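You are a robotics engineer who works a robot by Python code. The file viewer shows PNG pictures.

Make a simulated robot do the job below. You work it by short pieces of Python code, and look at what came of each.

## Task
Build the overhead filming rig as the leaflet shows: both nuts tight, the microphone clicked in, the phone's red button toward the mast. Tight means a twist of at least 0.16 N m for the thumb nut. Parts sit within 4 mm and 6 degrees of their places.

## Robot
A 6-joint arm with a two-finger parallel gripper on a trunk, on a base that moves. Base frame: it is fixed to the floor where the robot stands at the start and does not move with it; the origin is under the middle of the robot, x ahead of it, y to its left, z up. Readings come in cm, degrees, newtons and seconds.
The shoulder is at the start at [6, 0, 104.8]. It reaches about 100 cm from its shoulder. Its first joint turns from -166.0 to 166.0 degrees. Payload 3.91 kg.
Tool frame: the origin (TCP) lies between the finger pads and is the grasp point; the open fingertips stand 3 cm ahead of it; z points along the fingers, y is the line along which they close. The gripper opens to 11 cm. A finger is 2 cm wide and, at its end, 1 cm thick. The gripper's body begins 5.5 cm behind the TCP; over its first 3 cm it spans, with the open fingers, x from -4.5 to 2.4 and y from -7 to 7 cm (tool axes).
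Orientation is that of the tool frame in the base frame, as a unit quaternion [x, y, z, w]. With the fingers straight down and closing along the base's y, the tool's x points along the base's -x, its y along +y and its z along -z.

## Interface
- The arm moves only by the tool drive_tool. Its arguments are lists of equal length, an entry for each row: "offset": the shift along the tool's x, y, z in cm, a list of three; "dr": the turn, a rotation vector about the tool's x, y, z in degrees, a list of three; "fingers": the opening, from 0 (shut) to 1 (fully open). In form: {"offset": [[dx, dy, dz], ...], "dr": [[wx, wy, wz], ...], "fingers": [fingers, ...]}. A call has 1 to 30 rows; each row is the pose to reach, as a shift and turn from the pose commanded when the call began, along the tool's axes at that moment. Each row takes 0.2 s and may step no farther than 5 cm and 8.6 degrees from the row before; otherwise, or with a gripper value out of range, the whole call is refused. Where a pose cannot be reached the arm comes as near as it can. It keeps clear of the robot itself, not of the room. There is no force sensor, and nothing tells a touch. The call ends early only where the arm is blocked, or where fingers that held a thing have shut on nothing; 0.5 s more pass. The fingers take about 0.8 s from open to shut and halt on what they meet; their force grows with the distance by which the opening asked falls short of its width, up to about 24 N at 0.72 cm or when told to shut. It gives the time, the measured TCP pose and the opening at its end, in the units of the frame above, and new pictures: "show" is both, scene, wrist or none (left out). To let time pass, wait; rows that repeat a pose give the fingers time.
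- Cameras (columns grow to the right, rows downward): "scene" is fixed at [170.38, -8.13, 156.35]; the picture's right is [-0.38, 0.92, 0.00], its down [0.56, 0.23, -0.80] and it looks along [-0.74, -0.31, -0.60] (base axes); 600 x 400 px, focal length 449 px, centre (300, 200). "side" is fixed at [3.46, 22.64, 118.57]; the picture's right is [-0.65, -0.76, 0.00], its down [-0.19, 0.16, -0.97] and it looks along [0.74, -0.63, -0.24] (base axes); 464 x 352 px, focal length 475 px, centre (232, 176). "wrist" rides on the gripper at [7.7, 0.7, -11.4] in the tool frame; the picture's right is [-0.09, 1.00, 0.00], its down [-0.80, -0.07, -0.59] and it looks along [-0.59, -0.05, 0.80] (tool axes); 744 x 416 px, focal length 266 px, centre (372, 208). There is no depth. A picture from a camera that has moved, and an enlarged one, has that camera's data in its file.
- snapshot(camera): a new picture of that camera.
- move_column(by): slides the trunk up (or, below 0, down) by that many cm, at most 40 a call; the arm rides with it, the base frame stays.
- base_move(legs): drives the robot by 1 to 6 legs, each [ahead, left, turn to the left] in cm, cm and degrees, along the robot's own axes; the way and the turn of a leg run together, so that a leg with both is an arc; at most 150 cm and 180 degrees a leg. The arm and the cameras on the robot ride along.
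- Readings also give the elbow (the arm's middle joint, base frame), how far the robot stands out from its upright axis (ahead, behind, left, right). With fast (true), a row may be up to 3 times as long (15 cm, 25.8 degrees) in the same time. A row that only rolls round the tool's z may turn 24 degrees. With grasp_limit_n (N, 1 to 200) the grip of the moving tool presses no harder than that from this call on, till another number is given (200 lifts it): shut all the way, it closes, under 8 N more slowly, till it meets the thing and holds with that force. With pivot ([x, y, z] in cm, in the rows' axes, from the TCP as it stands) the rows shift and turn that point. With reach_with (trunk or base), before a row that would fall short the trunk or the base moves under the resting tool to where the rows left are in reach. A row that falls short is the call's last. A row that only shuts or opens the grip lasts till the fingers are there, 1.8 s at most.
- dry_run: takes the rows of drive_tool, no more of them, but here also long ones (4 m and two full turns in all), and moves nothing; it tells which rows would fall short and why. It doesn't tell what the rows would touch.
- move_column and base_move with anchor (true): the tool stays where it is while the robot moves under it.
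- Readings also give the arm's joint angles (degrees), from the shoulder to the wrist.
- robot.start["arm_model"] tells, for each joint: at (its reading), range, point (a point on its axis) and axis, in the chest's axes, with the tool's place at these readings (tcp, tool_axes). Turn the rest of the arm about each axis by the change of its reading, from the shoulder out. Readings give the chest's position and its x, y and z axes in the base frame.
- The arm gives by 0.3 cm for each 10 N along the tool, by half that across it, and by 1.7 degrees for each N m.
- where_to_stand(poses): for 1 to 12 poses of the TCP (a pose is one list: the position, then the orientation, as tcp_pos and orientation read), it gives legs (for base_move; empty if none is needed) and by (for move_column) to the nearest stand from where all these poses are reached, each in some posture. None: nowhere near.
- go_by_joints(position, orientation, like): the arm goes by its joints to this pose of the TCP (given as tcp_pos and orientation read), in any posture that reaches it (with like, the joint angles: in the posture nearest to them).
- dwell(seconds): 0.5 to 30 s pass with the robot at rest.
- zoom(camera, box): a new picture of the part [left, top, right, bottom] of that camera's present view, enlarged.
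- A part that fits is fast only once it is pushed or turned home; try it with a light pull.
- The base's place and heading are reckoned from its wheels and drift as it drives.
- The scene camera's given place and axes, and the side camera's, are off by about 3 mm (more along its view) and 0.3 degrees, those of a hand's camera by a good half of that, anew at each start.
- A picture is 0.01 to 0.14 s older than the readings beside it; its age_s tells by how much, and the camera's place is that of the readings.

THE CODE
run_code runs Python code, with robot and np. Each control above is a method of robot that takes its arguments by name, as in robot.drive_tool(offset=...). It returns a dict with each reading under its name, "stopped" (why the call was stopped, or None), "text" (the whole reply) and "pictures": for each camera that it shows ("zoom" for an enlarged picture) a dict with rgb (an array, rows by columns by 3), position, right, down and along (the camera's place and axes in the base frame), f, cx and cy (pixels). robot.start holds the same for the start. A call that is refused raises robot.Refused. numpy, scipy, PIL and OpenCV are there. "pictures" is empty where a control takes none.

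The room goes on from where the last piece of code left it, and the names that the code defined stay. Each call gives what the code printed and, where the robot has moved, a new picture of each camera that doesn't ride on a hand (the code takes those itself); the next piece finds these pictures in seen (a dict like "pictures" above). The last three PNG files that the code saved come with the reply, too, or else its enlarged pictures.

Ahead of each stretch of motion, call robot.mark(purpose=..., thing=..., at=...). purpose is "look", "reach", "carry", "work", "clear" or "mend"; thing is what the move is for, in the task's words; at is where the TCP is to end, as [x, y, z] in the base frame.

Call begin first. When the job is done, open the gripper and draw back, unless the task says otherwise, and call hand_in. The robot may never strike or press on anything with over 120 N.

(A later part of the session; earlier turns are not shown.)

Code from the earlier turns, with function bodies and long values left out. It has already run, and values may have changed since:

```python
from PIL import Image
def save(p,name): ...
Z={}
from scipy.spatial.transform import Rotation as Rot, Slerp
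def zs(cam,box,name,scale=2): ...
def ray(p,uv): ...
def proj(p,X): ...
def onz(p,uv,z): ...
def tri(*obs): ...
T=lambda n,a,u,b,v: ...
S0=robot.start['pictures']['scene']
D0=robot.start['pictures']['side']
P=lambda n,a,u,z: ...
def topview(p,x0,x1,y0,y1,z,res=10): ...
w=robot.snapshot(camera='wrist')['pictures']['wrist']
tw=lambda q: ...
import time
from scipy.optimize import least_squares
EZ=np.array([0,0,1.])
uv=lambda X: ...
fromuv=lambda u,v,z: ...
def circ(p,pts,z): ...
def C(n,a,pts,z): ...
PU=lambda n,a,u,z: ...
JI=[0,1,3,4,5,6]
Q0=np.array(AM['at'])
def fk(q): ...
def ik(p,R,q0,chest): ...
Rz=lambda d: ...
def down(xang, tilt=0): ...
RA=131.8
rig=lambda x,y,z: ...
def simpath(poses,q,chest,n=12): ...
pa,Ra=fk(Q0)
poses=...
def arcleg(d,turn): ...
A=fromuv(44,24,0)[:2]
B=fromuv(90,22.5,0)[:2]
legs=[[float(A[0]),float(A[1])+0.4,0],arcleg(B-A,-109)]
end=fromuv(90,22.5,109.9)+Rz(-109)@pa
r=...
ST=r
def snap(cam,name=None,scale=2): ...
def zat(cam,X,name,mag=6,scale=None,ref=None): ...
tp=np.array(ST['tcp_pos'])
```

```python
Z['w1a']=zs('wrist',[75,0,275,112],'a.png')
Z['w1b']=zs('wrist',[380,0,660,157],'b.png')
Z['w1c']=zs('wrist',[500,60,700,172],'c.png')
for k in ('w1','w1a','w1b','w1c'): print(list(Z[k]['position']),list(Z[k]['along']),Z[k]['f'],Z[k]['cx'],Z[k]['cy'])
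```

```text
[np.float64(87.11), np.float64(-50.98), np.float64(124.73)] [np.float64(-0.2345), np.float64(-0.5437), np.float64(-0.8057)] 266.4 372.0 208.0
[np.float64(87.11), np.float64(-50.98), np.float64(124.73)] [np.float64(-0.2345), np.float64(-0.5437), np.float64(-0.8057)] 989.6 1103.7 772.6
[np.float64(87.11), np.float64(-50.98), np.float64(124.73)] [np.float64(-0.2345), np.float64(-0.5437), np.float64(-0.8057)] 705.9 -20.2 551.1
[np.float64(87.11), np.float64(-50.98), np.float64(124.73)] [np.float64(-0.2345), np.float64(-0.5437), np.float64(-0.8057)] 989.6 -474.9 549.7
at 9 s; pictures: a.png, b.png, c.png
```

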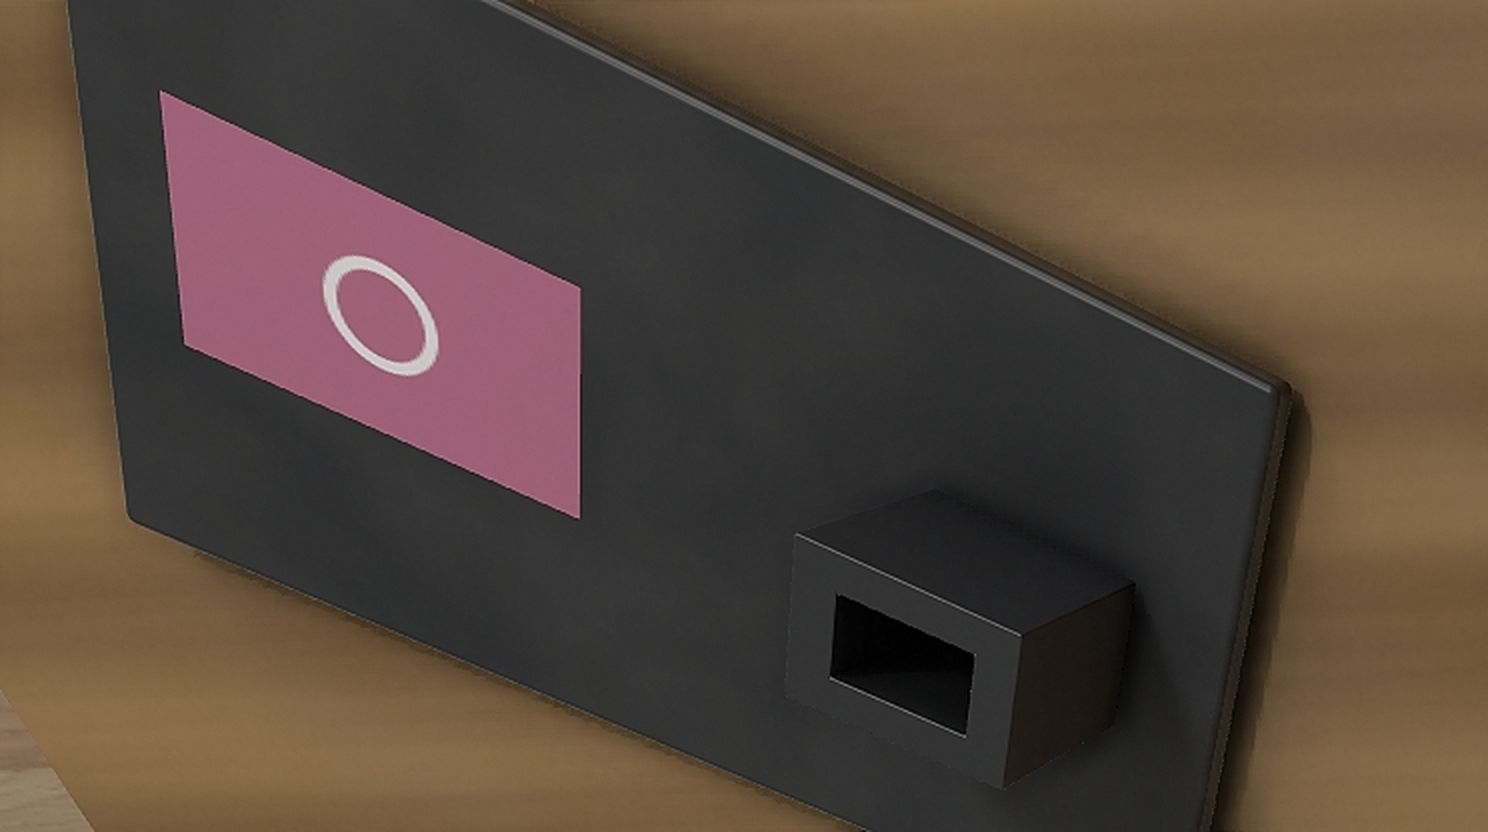

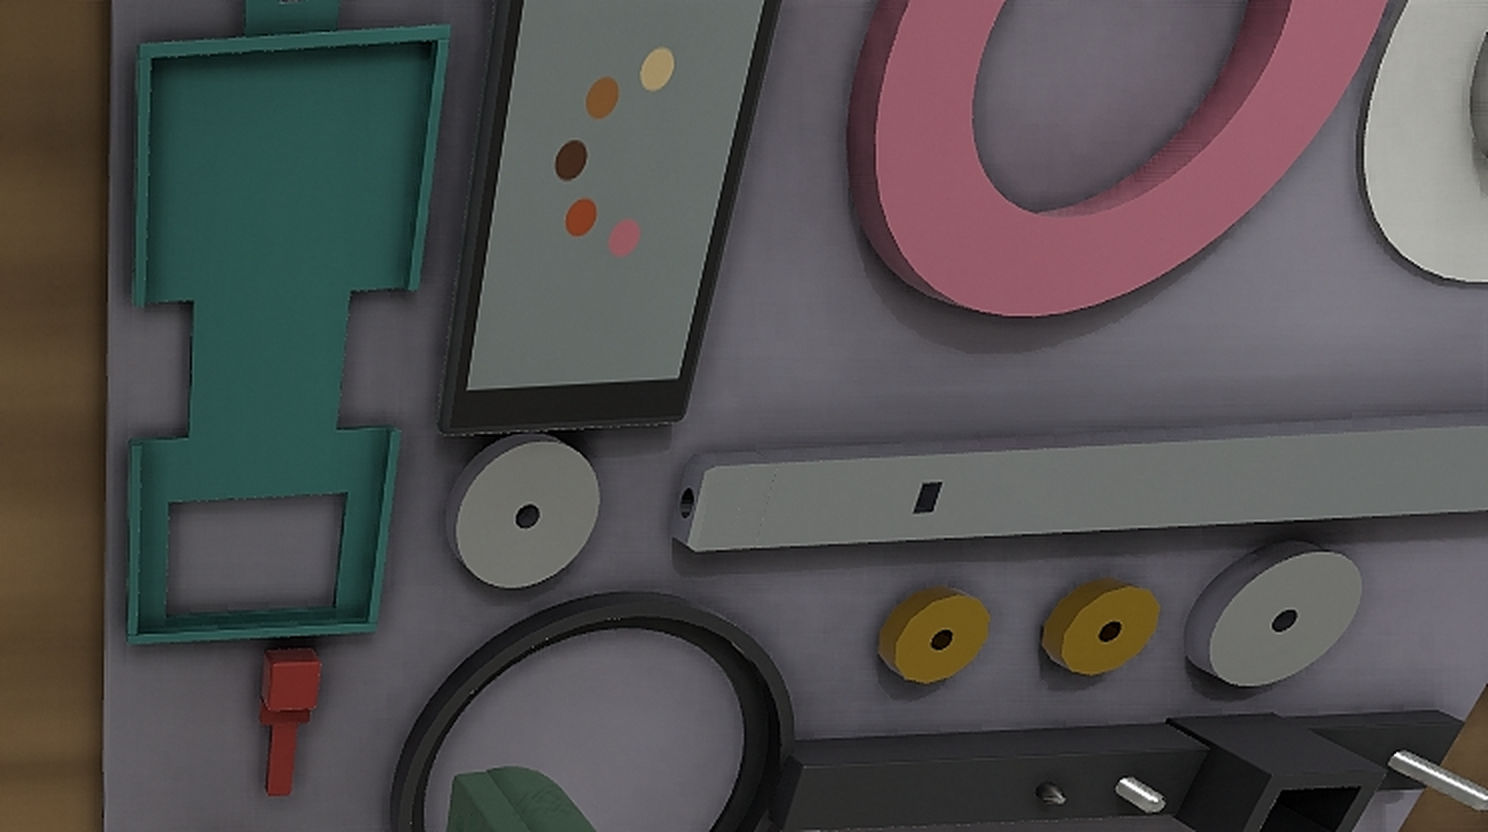

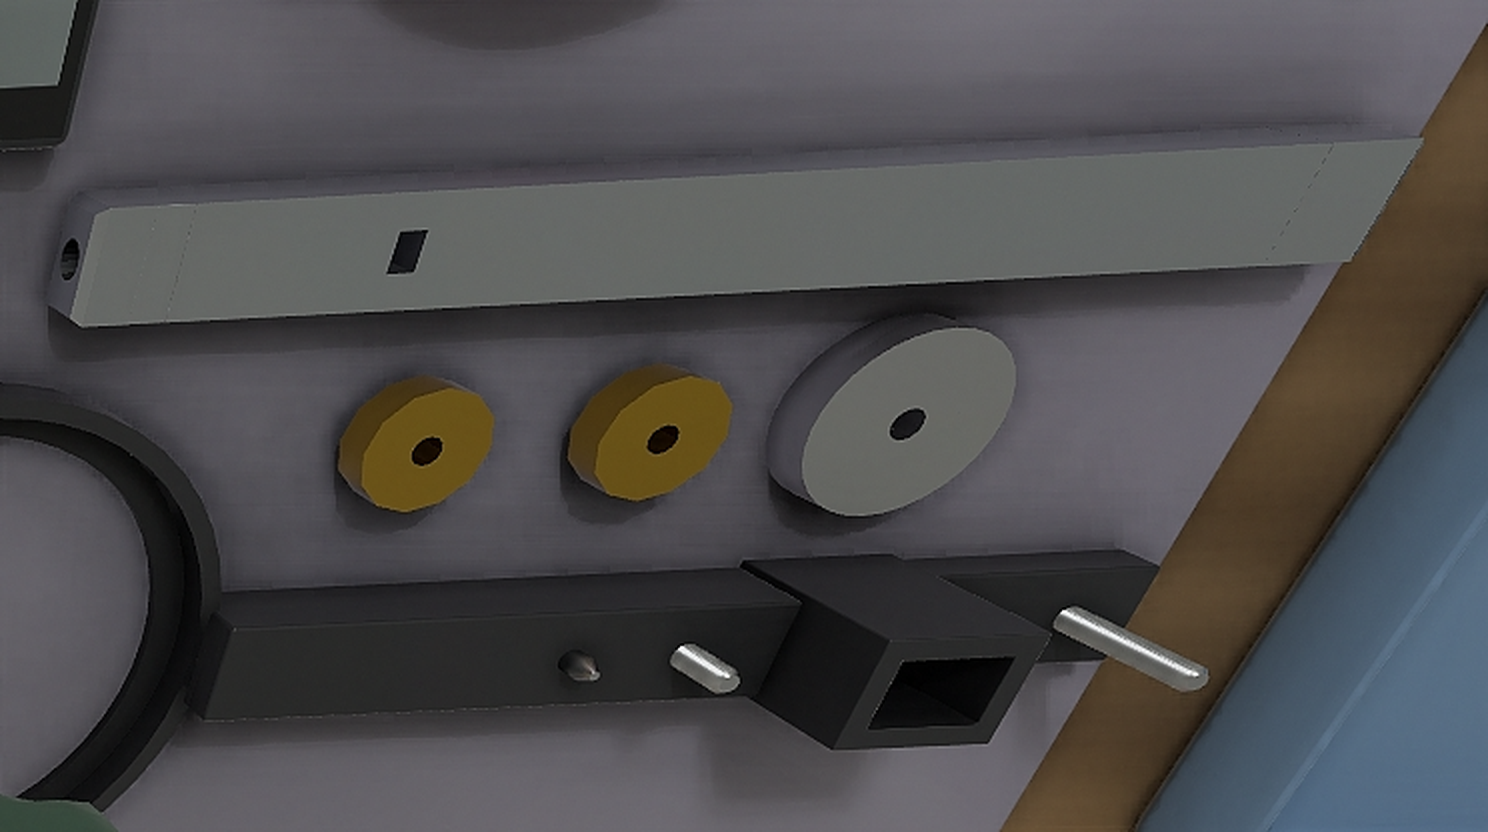

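```python
for k in Z:
    Z[k]['cam']={'s':'scene','d':'side','w':'wrist'}.get(k[0],Z[k].get('cam'))
Z['f1']['cam']='side';Z['f2']['cam']='scene';Z['f3']['cam']='wrist'
def camR(p): return Rot.from_matrix(np.c_[p['right'],p['down'],p['along']]).as_matrix()
PAIRS=[(robot.start,w),(ST,Z['w1'])]
def nominal():
    global MN_t,MN_R
    ts=[];Rs=[]
    for s,p in PAIRS:
        R=Rot.from_quat(s['orientation']).as_matrix();ts.append(R.T@(p['position']-np.array(s['tcp_pos'])));Rs.append(R.T@camR(p))
    MN_t=np.mean(ts,0);MN_R=Rot.from_matrix(Rs).mean().as_matrix()
nominal();print(MN_t,MN_R.round(4).tolist())
def toolpose(p):
    R=camR(p)@MN_R.T;return p['position']-R@MN_t,R
POSE={'p0':w,'p1':Z['w1']}
for k in ('w1','w1a','w1b','w1c','g1','g2'): Z[k]['pose']='p1'
for k in ('f1','f2','f3'): Z[k]['pose']='p0'
OBS=[]
def ob(n,**kw):
    for k,v in kw.items(): OBS.append((n,k,v))
ob('target',s6=(779,334),d1=(555,651),w1a=(381,316))
ob('pink1',s6=(626,315),d1=(681,565),w1a=(580,519))
ob('pink2',s6=(692,401),d1=(412,549),w1a=(581,289))
ob('pink3',s6=(934,353),d1=(421,742),w1a=(160,90))
ob('pink4',s6=(864,270),d1=(712,761),w1a=(185,344))
ob('sock1',s6=(268,235),d1=(617,73),w1a=(1003,788))
ob('sock2',s6=(311,297),d1=(446,66),w1a=(1021,635))
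ob('sock3',s6=(456,269),d1=(455,143),w1a=(795,533))
ob('in1',s6=(307,245),d1=(578,86),w1a=(966,736))
ob('in2',s6=(329,277),d1=(490,82),w1a=(975,654))
ob('in3',s6=(418,260),d1=(495,128),w1a=(836,593))
ob('in4',s6=(396,229),d1=(585,132),w1a=(830,678))
ob('btn',s3=(677,715),d2=(525,630))
ob('dotp',s3=(389,546),d2=(875,583),w1b=(624.5,238))
ob('dotr',s3=(452,527),d2=(873,601),w1b=(581,217))
ob('dotb',s3=(511,542),d2=(826,613),w1b=(571,160))
ob('doto',s3=(532,583),d2=(760,613),w1b=(602.5,97))
ob('doty',s3=(502,626),d2=(717,600),w1b=(657.5,69))
ob('scr1',s3=(197,526),d2=(986,540),w1b=(679,378))
ob('scr2',s3=(416,389),d2=(1086,611),w1b=(467,390))
ob('hole1',s3=(990,561),d2=(638,807));ob('hole2',s3=(906,507),d2=(757,793))
ob('masthole',s2=(421,650),d3=(91,377),w1c=(407.5,251.5))
ob('w2',s2=(876,390),d3=(291,521),w1b=(527,516))
ob('w1',s1=(575,538),d3=(62,257),w1c=(907,424))
ob('n1',s1=(826,384),d3=(143,298),w1c=(663,439))
ob('n2',s1=(1050,253),d3=(225,348),w1c=(427,451))
ob('sl1',s1=(261,319),d3=(241,88),w1c=(989,742))
ob('sl2',s1=(328,381),d3=(156,97),w1c=(1050,633))
ob('sl3',s1=(494,289),d3=(208,124),w1c=(889,640))
ob('sl4',s1=(427,230),d3=(299,115),w1c=(835,749))
ob('sli1',s1=(299,319),w1c=(979,723));ob('sli2',s1=(338,356),w1c=(1016,657));ob('sli3',s1=(456,291),w1c=(902,661));ob('sli4',s1=(416,255),w1c=(868,729))
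ob('Ts1',g1=(535,279),g2=(321,139),w1=(1069.5,496),f3=(1350,581))
ob('Ts2',g1=(617,246),g2=(380,137),w1=(908.5,506),f3=(1035,601))
ob('Ts3',g1=(807,169),g2=(532,135),w1=(537,529),f3=(308,646))
ob('Ts4',g1=(882,138),g2=(598,133),w1=(392,538.5))
ob('Tf-+',g1=(889,564),w1=(549,324),f3=(331,244))
ob('Tf--',g1=(821,540),w1=(568,379),f3=(368,351))
ob('Tf++',g2=(359,735),w1=(931,293),f3=(1079,181))
ob('Tf+-',g2=(466,732),w1=(924,351),f3=(1064,297))
CAL=dict(odo=np.zeros(3),scene=np.zeros(7),side=np.zeros(7),wrist=np.zeros(7),tool=np.array([2.2,4.6,2.5,-6.4,5.55,1.0,3.0,0.]))
DP={};WP={}
SAMEZ=[['target','pink1','pink2','pink3','pink4'],['sock1','sock2','sock3','in1','in2','in3','in4'],['btn','dotp','dotr','dotb','doto','doty','scr1','scr2'],['w1','w2'],['n1','n2'],['sl1','sl2','sl3','sl4','sli1','sli2','sli3','sli4']]
rv=lambda a: Rot.from_rotvec(np.radians(a)).as_matrix()
def tpose(k,dp=None):
    t,R=toolpose(POSE[k]);d=(DP if dp is None else dp).get(k,np.zeros(6));return t+d[:3],rv(d[3:])@R
def campose(p,cal,tp=None):
    c=cal[p['cam']]
    if p['cam']=='wrist':
        t,R=tp if tp is not None else toolpose(p)
        return t+R@(MN_t+MN_R@c[:3]),R@MN_R@rv(c[3:6])
    R=camR(p);t=p['position']+R@c[:3];R=R@rv(c[3:6]);O=Rz(cal['odo'][2]);c0=np.array([93.,-8,0])
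    return O@(t-c0)+c0+np.r_[cal['odo'][:2],0],O@R
def fix(p):
    t,R=campose(p,CAL,tpose(p['pose']) if p['cam']=='wrist' and 'pose' in p else None)
    return dict(p,position=t,right=R[:,0],down=R[:,1],along=R[:,2],f=p['f']*(1+CAL[p['cam']][6]))
def toolpt(n,c):
    if n[:2]=='Ts': return np.array([c[0],{'1':c[1],'2':c[2],'3':-c[2],'4':-c[1]}[n[2]]+c[7],c[3]])
    if n[:2]=='Tb': return np.array([-c[0],{'1':c[1],'2':c[2],'3':-c[2],'4':-c[1]}[n[2]]+c[7],c[3]])
    s=lambda ch:1 if ch=='+' else -1
    return np.array([s(n[3])*c[5],s(n[2])*c[4],c[6]])
def BA(verbose=True):
    names=sorted({n for n,_,_ in OBS if n[0]!='T'});pk=sorted(POSE)
    for n in names:
        if n not in WP: WP[n]=tri(*[(fix(Z[k]),u) for m,k,u in OBS if m==n])[0]
    ck=['odo','scene','side','wrist','tool']
    sig=dict(odo=[2,2,2],scene=[.3,.3,.6,.3,.3,.3,.002],side=[.3,.3,.6,.3,.3,.3,.002],wrist=[.2,.2,.3,.2,.2,.2,.002],tool=[1,1,1,1,.04,.02,.03,.005])
    mu={k:np.zeros(len(sig[k])) for k in ck};mu['tool']=np.array([2.2,4.6,2.5,-6.4,5.55,1.0,3.0,0])
    x0=np.concatenate([CAL[k] for k in ck]+[DP.get(k,np.zeros(6)) for k in pk]+[WP[n] for n in names])
    def un(x):
        i=0;cal={}
        for k in ck: cal[k]=x[i:i+len(sig[k])];i+=len(sig[k])
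        dp={k:x[i+6*j:i+6*j+6] for j,k in enumerate(pk)};i+=6*len(pk)
        return cal,dp,{n:x[i+3*j:i+3*j+3] for j,n in enumerate(names)}
    TP0={k:toolpose(POSE[k]) for k in pk}
    def res(x):
        cal,dp,wp=un(x);tp={k:(TP0[k][0]+dp[k][:3],rv(dp[k][3:])@TP0[k][1]) for k in pk};cp={};out=[]
        for n,k,u in OBS:
            p=Z[k];key=(p['cam'],p.get('pose') if p['cam']=='wrist' else 0)
            if key not in cp: cp[key]=campose(p,cal,tp.get(p.get('pose')))
            t,R=cp[key]
            X=wp[n] if n[0]!='T' else tp[p['pose']][0]+tp[p['pose']][1]@toolpt(n,cal['tool'])
            d=R.T@(X-t);f=p['f']*(1+cal[p['cam']][6])
            out+=[(p['cx']+f*d[0]/d[2])*p['sc']-u[0],(p['cy']+f*d[1]/d[2])*p['sc']-u[1]]
        for k in ck: out+=list((cal[k]-mu[k])/sig[k])
        for k in pk: out+=list(dp[k]/np.array([.03]*3+[.05]*3))
        for g in SAMEZ:
            z=np.array([wp[n][2] for n in g]);out+=list((z-z.mean())/.01)
        return np.array(out)
    s=least_squares(res,x0,loss='soft_l1',f_scale=2,x_scale='jac',max_nfev=15)
    cal,dp,wp=un(s.x);CAL.update(cal);DP.update(dp);WP.update(wp)
    e=s.fun[:2*len(OBS)].reshape(-1,2);print('rms',np.sqrt((e**2).mean()),[(o[0],o[1],x.round(1).tolist()) for o,x in zip(OBS,e) if np.abs(x).max()>2.5])
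    sd=un(np.sqrt(np.diag(np.linalg.inv(s.jac.T@s.jac))))
    if verbose:
        for k in ck: print(k,cal[k].round(3).tolist(),sd[0][k])
        print({k:v.round(2).tolist() for k,v in dp.items()})
    return sd
t0=time.time();sd=BA();print(time.time()-t0)
for n in WP: print(n,uv(WP[n]),sd[2][n])
```

```text
[  7.69   0.66 -11.39] [[-0.0885, -0.8014, -0.5915], [0.9961, -0.0714, -0.0523], [-0.0003, -0.5938, 0.8046]]
rms 6.463268274648732 [('target', 's6', [2.7, -1.8]), ('target', 'd1', [-9.8, 1.6]), ('target', 'w1a', [1.0, 4.1]), ('pink1', 'd1', [-9.4, 1.4]), ('pink2', 'd1', [-9.9, 1.0]), ('pink3', 's6', [3.2, -1.5]), ('pink3', 'd1', [-12.2, 2.3]), ('pink3', 'w1a', [1.7, 6.0]), ('pink4', 's6', [3.0, -2.6]), ('pink4', 'd1', [-12.1, 2.8]), ('pink4', 'w1a', [1.5, 3.7]), ('sock1', 'd1', [-4.7, -0.1]), ('sock2', 'd1', [-4.8, -0.2]), ('sock2', 'w1a', [-2.8, -0.3]), ('sock3', 'd1', [-7.4, -0.7]), ('in1', 'd1', [-4.1, -0.0]), ('in1', 'w1a', [-2.9, -0.6]), ('in2', 'd1', [-6.9, -0.2]), ('in2', 'w1a', [-2.6, 0.1]), ('in3', 'd1', [-7.9, 0.5]), ('in4', 'd1', [-5.3, 1.0]), ('dotp', 'w1b', [-0.5, -9.4]), ('dotr', 'w1b', [-0.8, -8.6]), ('dotb', 'w1b', [-1.0, -8.7]), ('doto', 'w1b', [-0.7, -9.2]), ('doty', 'w1b', [-0.4, -10.9]), ('scr1', 'w1b', [-0.4, -7.7]), ('scr2', 'w1b', [-0.6, -7.7]), ('masthole', 'd3', [11.5, -0.5]), ('masthole', 'w1c', [0.7, -5.6]), ('w2', 'd3', [3.7, -1.7]), ('w2', 'w1b', [0.6, -6.0]), ('w1', 's1', [2.5, -5.7]), ('w1', 'd3', [20.6, 0.0]), ('n1', 'd3', [15.0, -0.2]), ('n1', 'w1c', [2.9, -3.3]), ('n2', 'd3', [12.2, -1.7]), ('n2', 'w1c', [3.0, -4.6]), ('sl1', 's1', [3.6, -1.3]), ('sl1', 'd3', [25.0, 2.5]), ('sl2', 's1', [5.0, -0.4]), ('sl2', 'd3', [17.5, 1.9]), ('sl2', 'w1c', [1.5, -4.0]), ('sl3', 'd3', [19.6, 0.9]), ('sl4', 'd3', [20.4, 1.3]), ('sli1', 's1', [-0.5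, -3.4]), ('sli2', 's1', [-0.3, -2.9]), ('sli4', 's1', [-0.6, -3.0]), ('Ts1', 'g1', [-36.2, 5.1]), ('Ts1', 'f3', [-1.9, 3.8]), ('Ts2', 'g1', [-35.1, 4.9]), ('Ts2', 'w1', [2.8, 1.1]), ('Ts2', 'f3', [5.1, 1.2]), ('Ts3', 'g1', [-28.9, 3.2]), ('Ts3', 'g2', [-7.1, -3.1]), ('Ts3', 'w1', [5.2, -1.0]), ('Ts3', 'f3', [9.4, -2.8]), ('Ts4', 'g1', [-27.7, 3.7]), ('Ts4', 'g2', [-9.8, -3.2]), ('Ts4', 'w1', [8.1, -2.4]), ('Tf-+', 'g1', [-19.9, 3.8]), ('Tf-+', 'f3', [4.2, -1.6]), ('Tf--', 'g1', [-21.1, 2.3]), ('Tf--', 'f3', [3.0, -0.1]), ('Tf++', 'g2', [-0.7, -3.1]), ('Tf++', 'w1', [5.5, 0.7]), ('Tf++', 'f3', [10.5, 3.3]), ('Tf+-', 'g2', [-0.0, -3.3]), ('Tf+-', 'w1', [4.3, 2.1]), ('Tf+-', 'f3', [9.4, 3.7])]
odo [0.003, -0.027, -0.116] [0.38 0.35 0.25]
scene [-0.238, -0.038, -0.034, 0.015, -0.097, 0.277, -0.0] [0.31 0.23 0.47 0.09 0.15 0.13 0.  ]
side [-0.04, 0.054, 0.153, -0.019, -0.0, 0.253, 0.001] [0.28 0.16 0.51 0.06 0.15 0.1  0.  ]
wrist [0.06, 0.015, -0.022, 0.03, 0.013, -0.299, -0.001] [0.04 0.04 0.1  0.11 0.1  0.08 0.  ]
tool [2.27, 4.61, 2.547, -6.361, 5.675, 0.982, 3.034, -0.04] [0.04 0.05 0.04 0.06 0.04 0.01 0.04 0.03]
{'p0': [-0.0, -0.0, 0.0, 0.0, -0.0, -0.0], 'p1': [-0.04, 0.07, 0.01, 0.09, 0.03, 0.2]}
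1.1083431243896484
btn [115.59 -16.09  80.57] [0.11 0.11 0.15]
dotb [114.41 -22.57  80.56] [0.09 0.11 0.15]
doto [114.97 -21.26  80.56] [0.1  0.11 0.15]
dotp [116.17 -24.4   80.56] [0.1  0.11 0.15]
dotr [114.92 -23.86  80.56] [0.1  0.11 0.15]
doty [116.23 -20.74  80.56] [0.1  0.11 0.15]
hole1 [107.19 -15.68  79.25] [0.09 0.1  0.15]
hole2 [107.17 -18.24  79.24] [0.08 0.1  0.15]
in1 [ 73.79 -28.23  84.32] [0.12 0.12 0.13]
in2 [ 74.61 -26.8   84.32] [0.11 0.12 0.13]
in3 [ 72.5  -25.6   84.32] [0.12 0.12 0.13]
in4 [ 71.68 -27.02  84.33] [0.12 0.12 0.13]
masthole [126.56 -31.77  80.44] [0.13 0.14 0.15]
n1 [133.74 -36.28  80.25] [0.16 0.17 0.16]
n2 [128.59 -36.18  80.25] [0.14 0.16 0.16]
pink1 [ 64.66 -24.63  79.4 ] [0.15 0.15 0.16]
pink2 [ 66.9  -20.74  79.4 ] [0.14 0.14 0.16]
pink3 [ 60.8  -17.26  79.41] [0.17 0.17 0.16]
pink4 [ 58.56 -21.14  79.41] [0.18 0.17 0.16]
scr1 [118.41 -27.94  80.56] [0.1  0.12 0.15]
scr2 [112.52 -27.86  80.56] [0.09 0.11 0.15]
sl1 [141.32 -42.62  83.53] [0.19 0.21 0.15]
sl2 [141.3  -39.94  83.53] [0.19 0.2  0.15]
sl3 [137.92 -40.01  83.52] [0.18 0.19 0.15]
sl4 [137.93 -42.63  83.53] [0.18 0.19 0.15]
sli1 [140.85 -42.18  83.53] [0.19 0.2  0.15]
sli2 [140.87 -40.6   83.53] [0.19 0.2  0.15]
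sli3 [138.43 -40.55  83.52] [0.18 0.19 0.15]
sli4 [138.42 -42.16  83.53] [0.18 0.19 0.15]
sock1 [ 74.11 -29.26  84.33] [0.12 0.12 0.13]
sock2 [ 75.63 -26.53  84.32] [0.11 0.11 0.13]
sock3 [ 72.2  -24.6   84.31] [0.12 0.12 0.13]
target [ 62.72 -20.94  79.4 ] [0.16 0.16 0.16]
w1 [139.15 -36.45  80.05] [0.18 0.19 0.16]
w2 [115.01 -31.57  80.05] [0.09 0.12 0.16]
at 9 s; pictures: none, as the robot has not moved
```

```python
import scipy.optimize as so
def least_squares(f,x0,**kw):
    if 'loss' in kw:
        x0=so.least_squares(f,x0,method='lm').x
    return so.least_squares(f,x0,**kw)
t0=time.time();sd=BA();print(time.time()-t0)
for n in WP: print(n,uv(WP[n]),sd[2][n])
```

```text
rms 0.5381347658442062 [('sl1', 'd3', [4.2, 0.5])]
odo [1.321, -0.435, -1.327] [0.34 0.29 0.16]
scene [-0.032, -0.174, -0.009, -0.006, -0.288, -0.12, 0.0] [0.28 0.22 0.45 0.07 0.12 0.1  0.  ]
side [-0.116, -0.058, 0.129, -0.083, 0.088, -0.076, -0.001] [0.29 0.14 0.48 0.05 0.14 0.08 0.  ]
wrist [0.162, 0.009, 0.036, -0.085, -0.045, 0.074, -0.0] [0.01 0.03 0.07 0.09 0.04 0.04 0.  ]
tool [2.324, 4.589, 2.518, -6.416, 5.598, 0.972, 3.002, 0.001] [0.02 0.02 0.01 0.05 0.02 0.01 0.03 0.  ]
{'p0': [-0.0, -0.0, -0.0, 0.0, 0.0, -0.0], 'p1': [-0.0, 0.0, -0.0, -0.0, -0.0, 0.0]}
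1.4331514835357666
btn [116.12 -16.71  80.48] [0.09 0.06 0.13]
dotb [114.83 -23.15  80.48] [0.08 0.06 0.13]
doto [115.4  -21.85  80.48] [0.08 0.06 0.13]
dotp [116.57 -25.02  80.48] [0.08 0.06 0.13]
dotr [115.32 -24.45  80.48] [0.08 0.06 0.13]
doty [116.67 -21.36  80.48] [0.09 0.06 0.13]
hole1 [107.75 -16.15  79.17] [0.07 0.06 0.13]
hole2 [107.69 -18.72  79.16] [0.07 0.06 0.13]
in1 [ 74.2  -28.2   84.33] [0.1  0.06 0.11]
in2 [ 75.01 -26.79  84.33] [0.09 0.06 0.11]
in3 [ 72.91 -25.56  84.33] [0.1  0.07 0.11]
in4 [ 72.09 -26.96  84.34] [0.1  0.07 0.11]
masthole [126.92 -32.42  80.37] [0.11 0.09 0.13]
n1 [134.07 -37.    80.16] [0.13 0.11 0.13]
n2 [128.9  -36.88  80.16] [0.11 0.1  0.13]
pink1 [ 65.11 -24.5   79.39] [0.12 0.08 0.13]
pink2 [ 67.4  -20.64  79.39] [0.11 0.09 0.13]
pink3 [ 61.39 -17.07  79.39] [0.13 0.11 0.13]
pink4 [ 59.11 -20.94  79.39] [0.14 0.1  0.13]
scr1 [118.78 -28.6   80.48] [0.09 0.07 0.13]
scr2 [112.87 -28.44  80.48] [0.07 0.06 0.13]
sl1 [141.64 -43.36  83.52] [0.15 0.14 0.12]
sl2 [141.66 -40.75  83.51] [0.15 0.13 0.12]
sl3 [138.22 -40.68  83.51] [0.14 0.12 0.12]
sl4 [138.21 -43.29  83.52] [0.14 0.13 0.12]
sli1 [141.15 -42.84  83.52] [0.15 0.14 0.12]
sli2 [141.18 -41.26  83.52] [0.15 0.13 0.12]
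sli3 [138.74 -41.2   83.52] [0.14 0.13 0.12]
sli4 [138.72 -42.81  83.52] [0.14 0.13 0.12]
sock1 [ 74.48 -29.23  84.33] [0.1  0.06 0.11]
sock2 [ 76.05 -26.51  84.33] [0.09 0.06 0.11]
sock3 [ 72.63 -24.53  84.32] [0.1  0.07 0.11]
target [ 63.25 -20.78  79.39] [0.13 0.09 0.13]
w1 [139.56 -37.15  79.96] [0.15 0.12 0.13]
w2 [115.32 -32.18  79.96] [0.07 0.07 0.13]
at 9 s; pictures: none, as the robot has not moved
```

```python
F=lambda k: fix(Z[k])
def T(n,**kw):
    X,e=tri(*[(F(k),u) for k,u in kw.items()]);print(n,'xyz',X,'uv',uv(X),'rig',torig(X),e);return X
def PU(n,k,u,z):
    X=onz(F(k),u,z);print(n,'uv',uv(X),'rig',torig(X));return X
SOCK=np.mean([WP['in%d'%i] for i in (1,2,3,4)],0)
d=WP['pink3']-WP['pink2']+WP['pink4']-WP['pink1'];print(np.degrees(np.arctan2(d[1],d[0])))
d=WP['target']-SOCK;RA=np.degrees(np.arctan2(d[1],d[0]));print(RA,SOCK)
XR=Rz(RA)[:,0];YR=Rz(RA)[:,1]
torig=lambda X: np.array([(X-SOCK)@XR,(X-SOCK)@YR,X[2]])
a=onz(F('w1c'),(111,208),80.37);b=onz(F('w1c'),(1423,138),80.37);c=onz(F('w1c'),(83,327),80.37);e=onz(F('w1c'),(1350,262),80.37)
d=b-a+e-c;TH=np.arctan2(d[1],d[0]);print(np.degrees(TH));TA=np.degrees(TH)
U=np.array([np.cos(TH),np.sin(TH),0]); V=np.array([-np.sin(TH),np.cos(TH),0])
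for X in (a,b,c,e):print(uv(X))
for q in [(712,518),(648,470),(421,650)]: PU('mast','s2',q,80.37)
for q in [(179,290),(114,226)]: PU('mast','s4',q,80.37)
T('mast low',s4=(197,347),d2=(670,322))
T('sleeve bot',s1=(556,460),d3=(208,298),w1c=(743,560))
T('cradle low',s3=(997,404),d2=(888,860))
T('tail low',s1=(124,701),d3=(83,224),w1c=(1121,549))
for n in WP: print(n,uv(WP[n]) if WP[n][0]>80 else torig(WP[n]))
def enh(p,name,gamma=0.6,crop=None,k=1):
    im=(255*(p['rgb']/255.)**gamma).astype(np.uint8);im=Image.fromarray(im);s=p['sc'];im=im.resize((int(im.width*s),int(im.height*s)),Image.LANCZOS)
    if crop: im=im.crop(crop);im=im.resize((im.width*k,im.height*k),Image.BICUBIC)
    im.save(name)
enh(Z['s4'],'a.png',0.7,(80,140,380,380),3)
Z['w1d']=zat('wrist',SOCK,None);Z['w1d']['pose']='p1';enh(Z['w1d'],'b.png',0.5)
Z['w1e']=zat('wrist',fromuv(123,-28,80),'c.png');Z['w1e']['pose']='p1'
```

```text
130.31176857374916
130.3898273317469 [ 60.8  -49.36  84.33]
-20.440254294231657
[121.2  -28.03  80.37]
[147.67 -28.03  80.37]
[121.24 -30.43  80.37]
[147.71 -30.44  80.37]
mast uv [121.25 -28.1   80.37] rig [-42.58 -20.24  80.37]
mast uv [121.24 -30.37  80.37] rig [-43.68 -18.25  80.37]
mast uv [127.69 -29.24  80.37] rig [-48.76 -22.38  80.37]
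mast uv [147.66 -28.04  80.37] rig [-65.61 -33.17  80.37]
mast uv [147.73 -30.37  80.37] rig [-66.81 -31.16  80.37]
mast low xyz [128.64 -77.92  78.76] uv [147.75 -28.09  78.76] rig [-65.72 -33.17  78.76] [0.05 0.05]
sleeve bot xyz [117.46 -83.5   78.79] uv [139.23 -37.22  78.79] rig [-62.72 -21.04  78.79] [0.02 0.05 0.05]
cradle low xyz [ 91.57 -52.6   78.82] uv [104.18 -17.31  78.82] rig [-22.41 -21.34  78.82] [0.02 0.02]
tail low xyz [125.73 -86.73  78.79] uv [148.1  -37.36  78.79] rig [-70.53 -25.24  78.79] [0.02 0.01 0.02]
btn [116.5  -13.78  80.48]
dotb [115.38 -20.26  80.48]
doto [115.91 -18.94  80.48]
dotp [117.16 -22.08  80.48]
dotr [115.9  -21.55  80.48]
doty [117.17 -18.42  80.48]
hole1 [108.12 -13.44  79.17]
hole2 [108.13 -16.01  79.16]
in1 [-1.23  0.81 84.33]
in2 [-1.21 -0.82 84.33]
in3 [ 1.23 -0.81 84.33]
in4 [ 1.21  0.82 84.34]
masthole [127.69 -29.22  80.37]
n1 [134.96 -33.62  80.16]
n2 [129.78 -33.63  80.16]
pink1 [ 8.47  2.25 79.39]
pink2 [ 8.47 -2.23 79.39]
pink3 [15.46 -2.24 79.39]
pink4 [15.46  2.25 79.39]
scr1 [119.46 -25.6   80.48]
scr2 [113.55 -25.59  80.48]
sl1 [142.69 -39.78  83.52]
sl2 [142.64 -37.18  83.51]
sl3 [139.2  -37.19  83.51]
sl4 [139.25 -39.8   83.52]
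sli1 [142.18 -39.28  83.52]
sli2 [142.18 -37.7   83.52]
sli3 [139.73 -37.7   83.52]
sli4 [139.75 -39.31  83.52]
sock1 [-2.    1.55 84.33]
sock2 [-1.97 -1.58 84.33]
sock3 [ 1.99 -1.55 84.32]
target [11.97 -0.   79.39]
w1 [140.45 -33.63  79.96]
w2 [116.1  -29.27  79.96]
at 9 s; pictures: a.png, b.png, c.png
```

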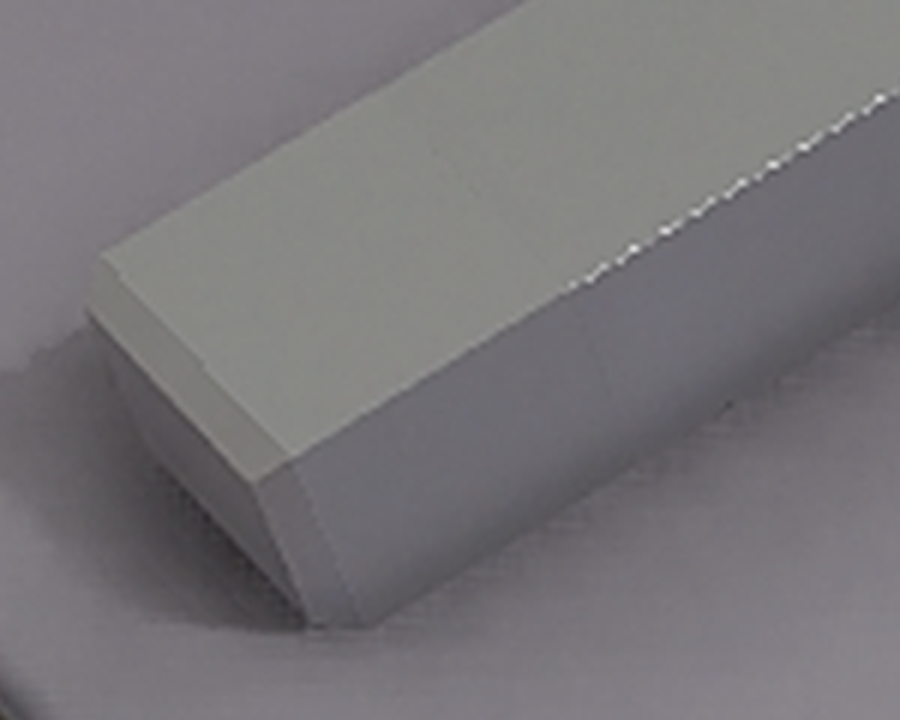

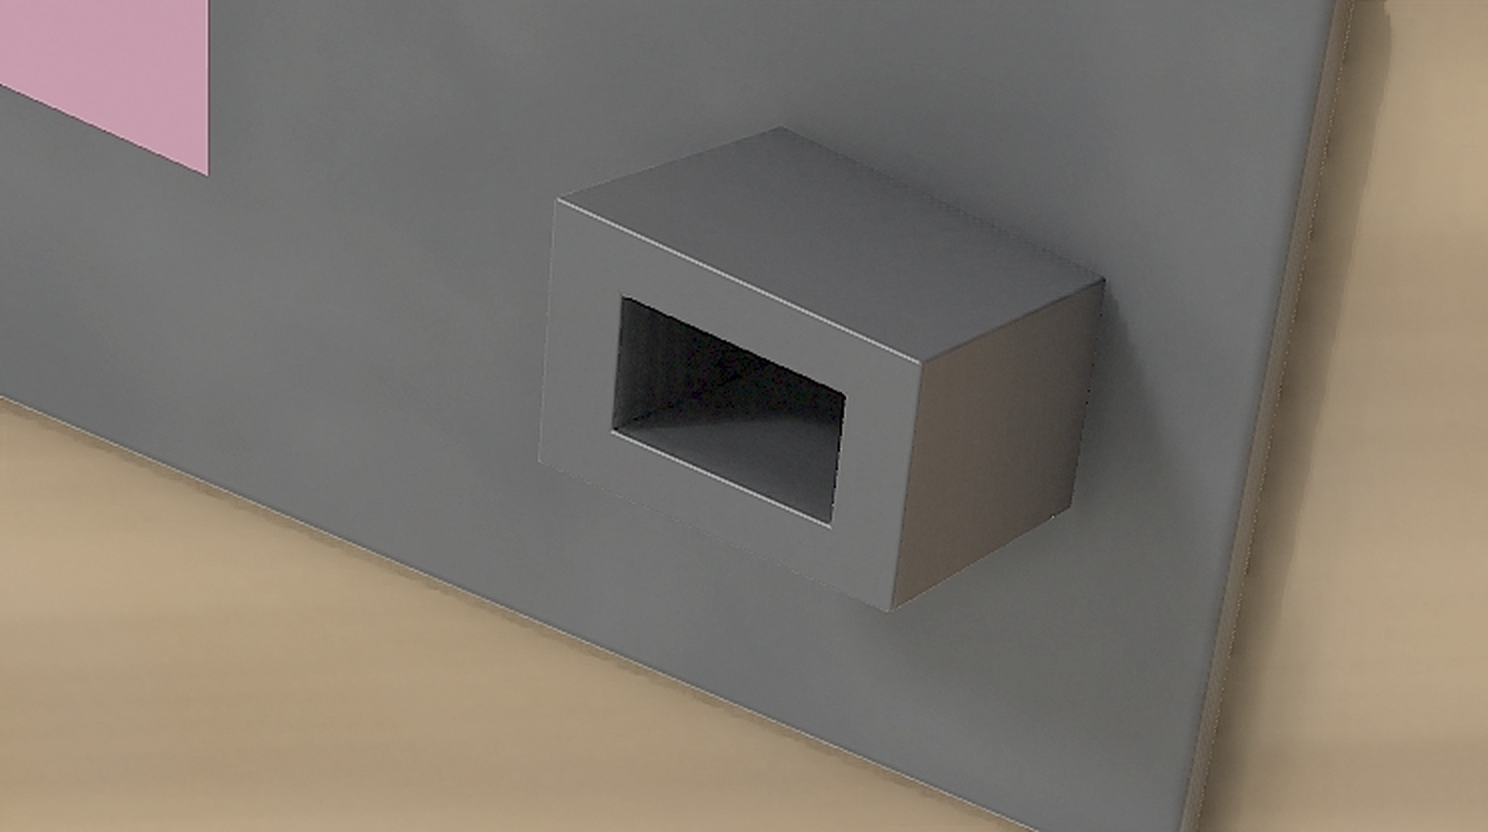

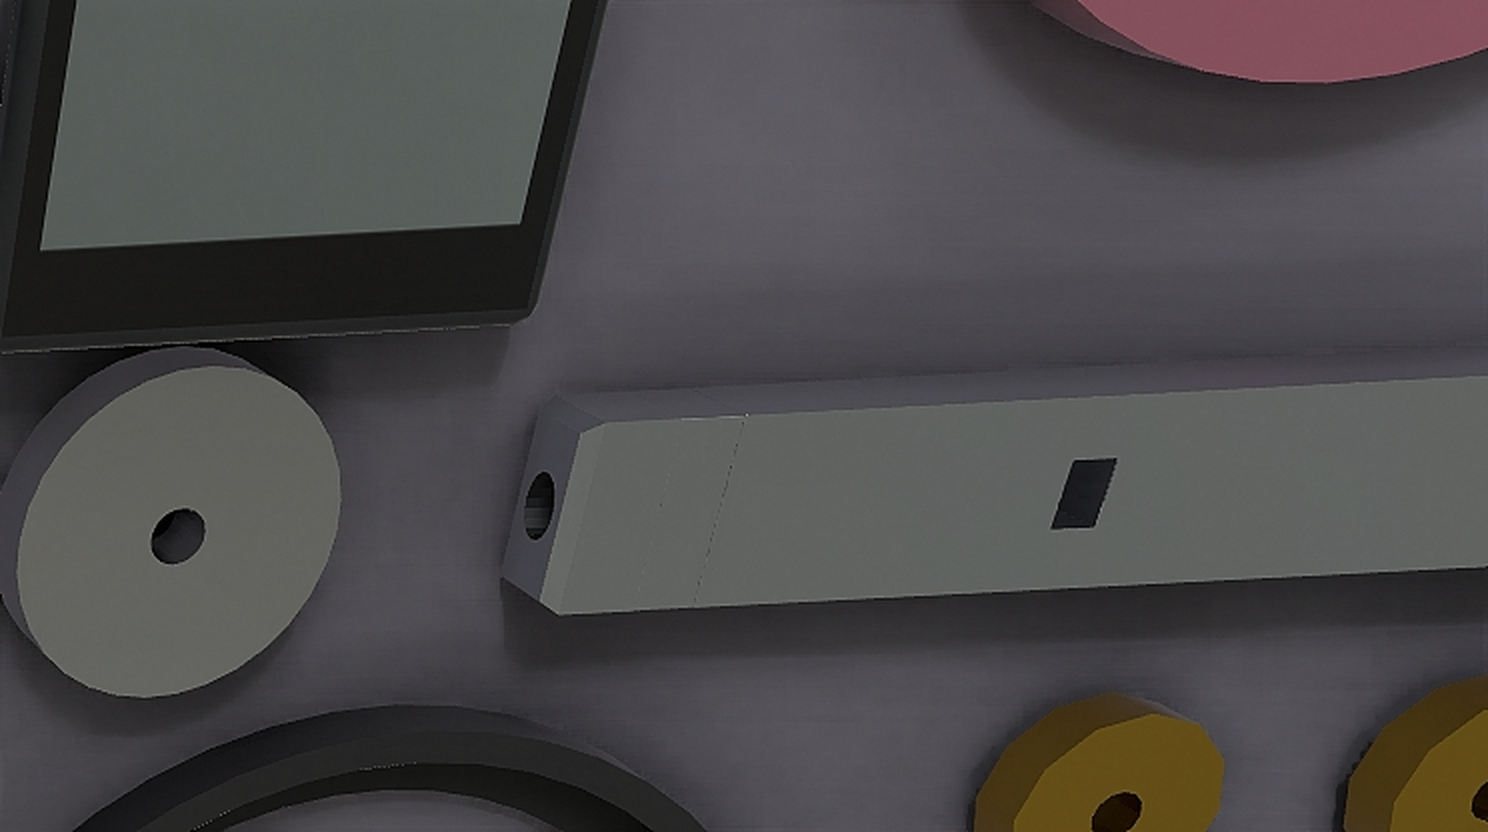

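```python
NP=[2]
def look(name=None):
    # hand-camera picture at the present pose; registers the pose
    global CUR,WREF
    p=snap('wrist',name);p['cam']='wrist';CUR='p%d'%NP[0];NP[0]+=1;p['pose']=CUR;POSE[CUR]=p;WREF=p;return p
def meas():
    p=robot.snapshot(camera='wrist')['pictures']['wrist'];return toolpose(p)
def view(key,cam,X,name=None,mag=6,gamma=None):
    ref=fix(WREF) if cam=='wrist' else fix(dict({'scene':S0,'side':D0}[cam],cam=cam))
    p=zat(cam,X,None,mag,ref=ref);p['pose']=CUR;Z[key]=p
    if name: enh(p,name,gamma or 0.75)
    return p
CMD=list(meas());FING=[11.0]
def interp(a,b,t): return (a[0]+(b[0]-a[0])*t,a[1]@Rot.from_rotvec(Rot.from_matrix(a[1].T@b[1]).as_rotvec()*t).as_matrix(),a[2]+(b[2]-a[2])*t)
def plan(wps,v=4.,w_=7.,blend=0.4,ease=True):
    K=[(CMD[0],CMD[1],FING[0])]
    for x in wps: K.append((np.array(x[0],float),K[-1][1] if len(x)<2 or x[1] is None else x[1],x[2] if len(x)>2 else K[-1][2]))
    def cost(a,b):
        r=np.degrees(Rot.from_matrix(a[1].T@b[1]).magnitude());return max(np.linalg.norm(b[0]-a[0])/v,r/w_,1e-4)
    D=[K[0]]
    for i in range(1,len(K)):
        if i<len(K)-1 and blend>0:
            c0,c1=cost(K[i-1],K[i]),cost(K[i],K[i+1]);b=blend*min(c0,c1)
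            A=interp(K[i],K[i-1],b/c0);B=interp(K[i],K[i+1],b/c1)
            D+=[interp(interp(A,K[i],t),interp(K[i],B,t),t) for t in np.linspace(0,1,9)]
        else: D.append(K[i])
    s=np.r_[0,np.cumsum([cost(a,b) for a,b in zip(D[:-1],D[1:])])]
    n=1
    while True:
        wt=np.array([min(1,(i+1)/2.5,(n-i)/3) for i in range(n)]) if ease else np.ones(n)
        if wt.sum()>=s[-1]: break
        n+=1
    out=[]
    for x in np.cumsum(wt)/wt.sum()*s[-1]:
        j=min(np.searchsorted(s,x),len(s)-1);out.append(interp(D[j-1],D[j],min(1,(x-s[j-1])/(s[j]-s[j-1]))))
    return out
def rows(P):
    return dict(offset=[(CMD[1].T@(p[0]-CMD[0])).round(4).tolist() for p in P],dr=[Rot.from_matrix(CMD[1].T@p[1]).as_rotvec(degrees=True).round(4).tolist() for p in P],fingers=[float(np.clip(p[2]/11,0,1)) for p in P])
def run(P,quiet=False,**kw):
    global ST
    for i in range(0,len(P),30):
        Q=P[i:i+30];ST=robot.drive_tool(**rows(Q),**kw)
        CMD[0],CMD[1]=Q[-1][0].copy(),Q[-1][1].copy();FING[0]=Q[-1][2]
        if ST['stopped']: print('STOPPED',ST['text']);raise RuntimeError('stopped')
    return status(quiet)
def status(quiet=False):
    t,R=meas();e=t-CMD[0];er=Rot.from_matrix(R@CMD[1].T).as_rotvec(degrees=True)
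    near=np.linalg.norm((t-SOCK)[:2])<26;M=np.array([XR,YR,EZ]) if near else np.array([U,V,EZ])
    extra=[l for l in ST['text'].split('\n') if l.split(':')[0] not in ('time_s','tcp_pos','orientation','width','joint angles','elbow','trunk travel left (down, up)','robot x, y, heading','stands out','chest position','chest axes')]
    if not quiet: print('t',ST['time_s'],('rig',torig(t)) if near else ('uv',uv(t)),'err',M@e,'rot',M@er,'w',ST['width'],'q',np.array(ST['joint angles'])[JI].round(0),'trunk',ST['chest position'][2],extra or '')
    return M@e,M@er
def go(*wps,v=4.,w_=7.,blend=0.4,ease=True,**kw): return run(plan(wps,v,w_,blend,ease),**kw)
def sync(): CMD[0],CMD[1]=meas()
def grip(wd,**kw): return run([(CMD[0],CMD[1],wd)],**kw)
def mark(p,t,at): robot.mark(purpose=p,thing=t,at=[round(float(x),2) for x in at])
Rm=down(TA+180,-45);print(Rm[:,2]@U)
Gm=fromuv(135.1,-29.23,79.62)-3*Rm[:,2]
P=plan([(Gm+[0,0,12]-3*U,Rm,3.1),(Gm+[0,0,3.0],Rm,3.1)])
print(len(P),robot.dry_run(**rows(P))['text'])
mark('reach','mast',Gm);run(P)
look('a.png');view('m1','scene',CMD[0]-2*Rm[:,2],'b.png');view('m2','side',CMD[0]-2*Rm[:,2],'c.png')
```

```text
0.7071067811865476
18 every row is in reach
t 13.2 ('uv', array([132.92, -29.15,  84.87])) err [-0.06  0.08  0.13] rot [ 0.02 -0.12  0.12] w 3.2 q [ -31.   66.   68.   68.   40. -109.] trunk 109.73 ["joints allow a turn about the tool's z of: [280.0, -60.0]"]
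at 13 s; pictures: scene, side, a.png, b.png, c.png
```

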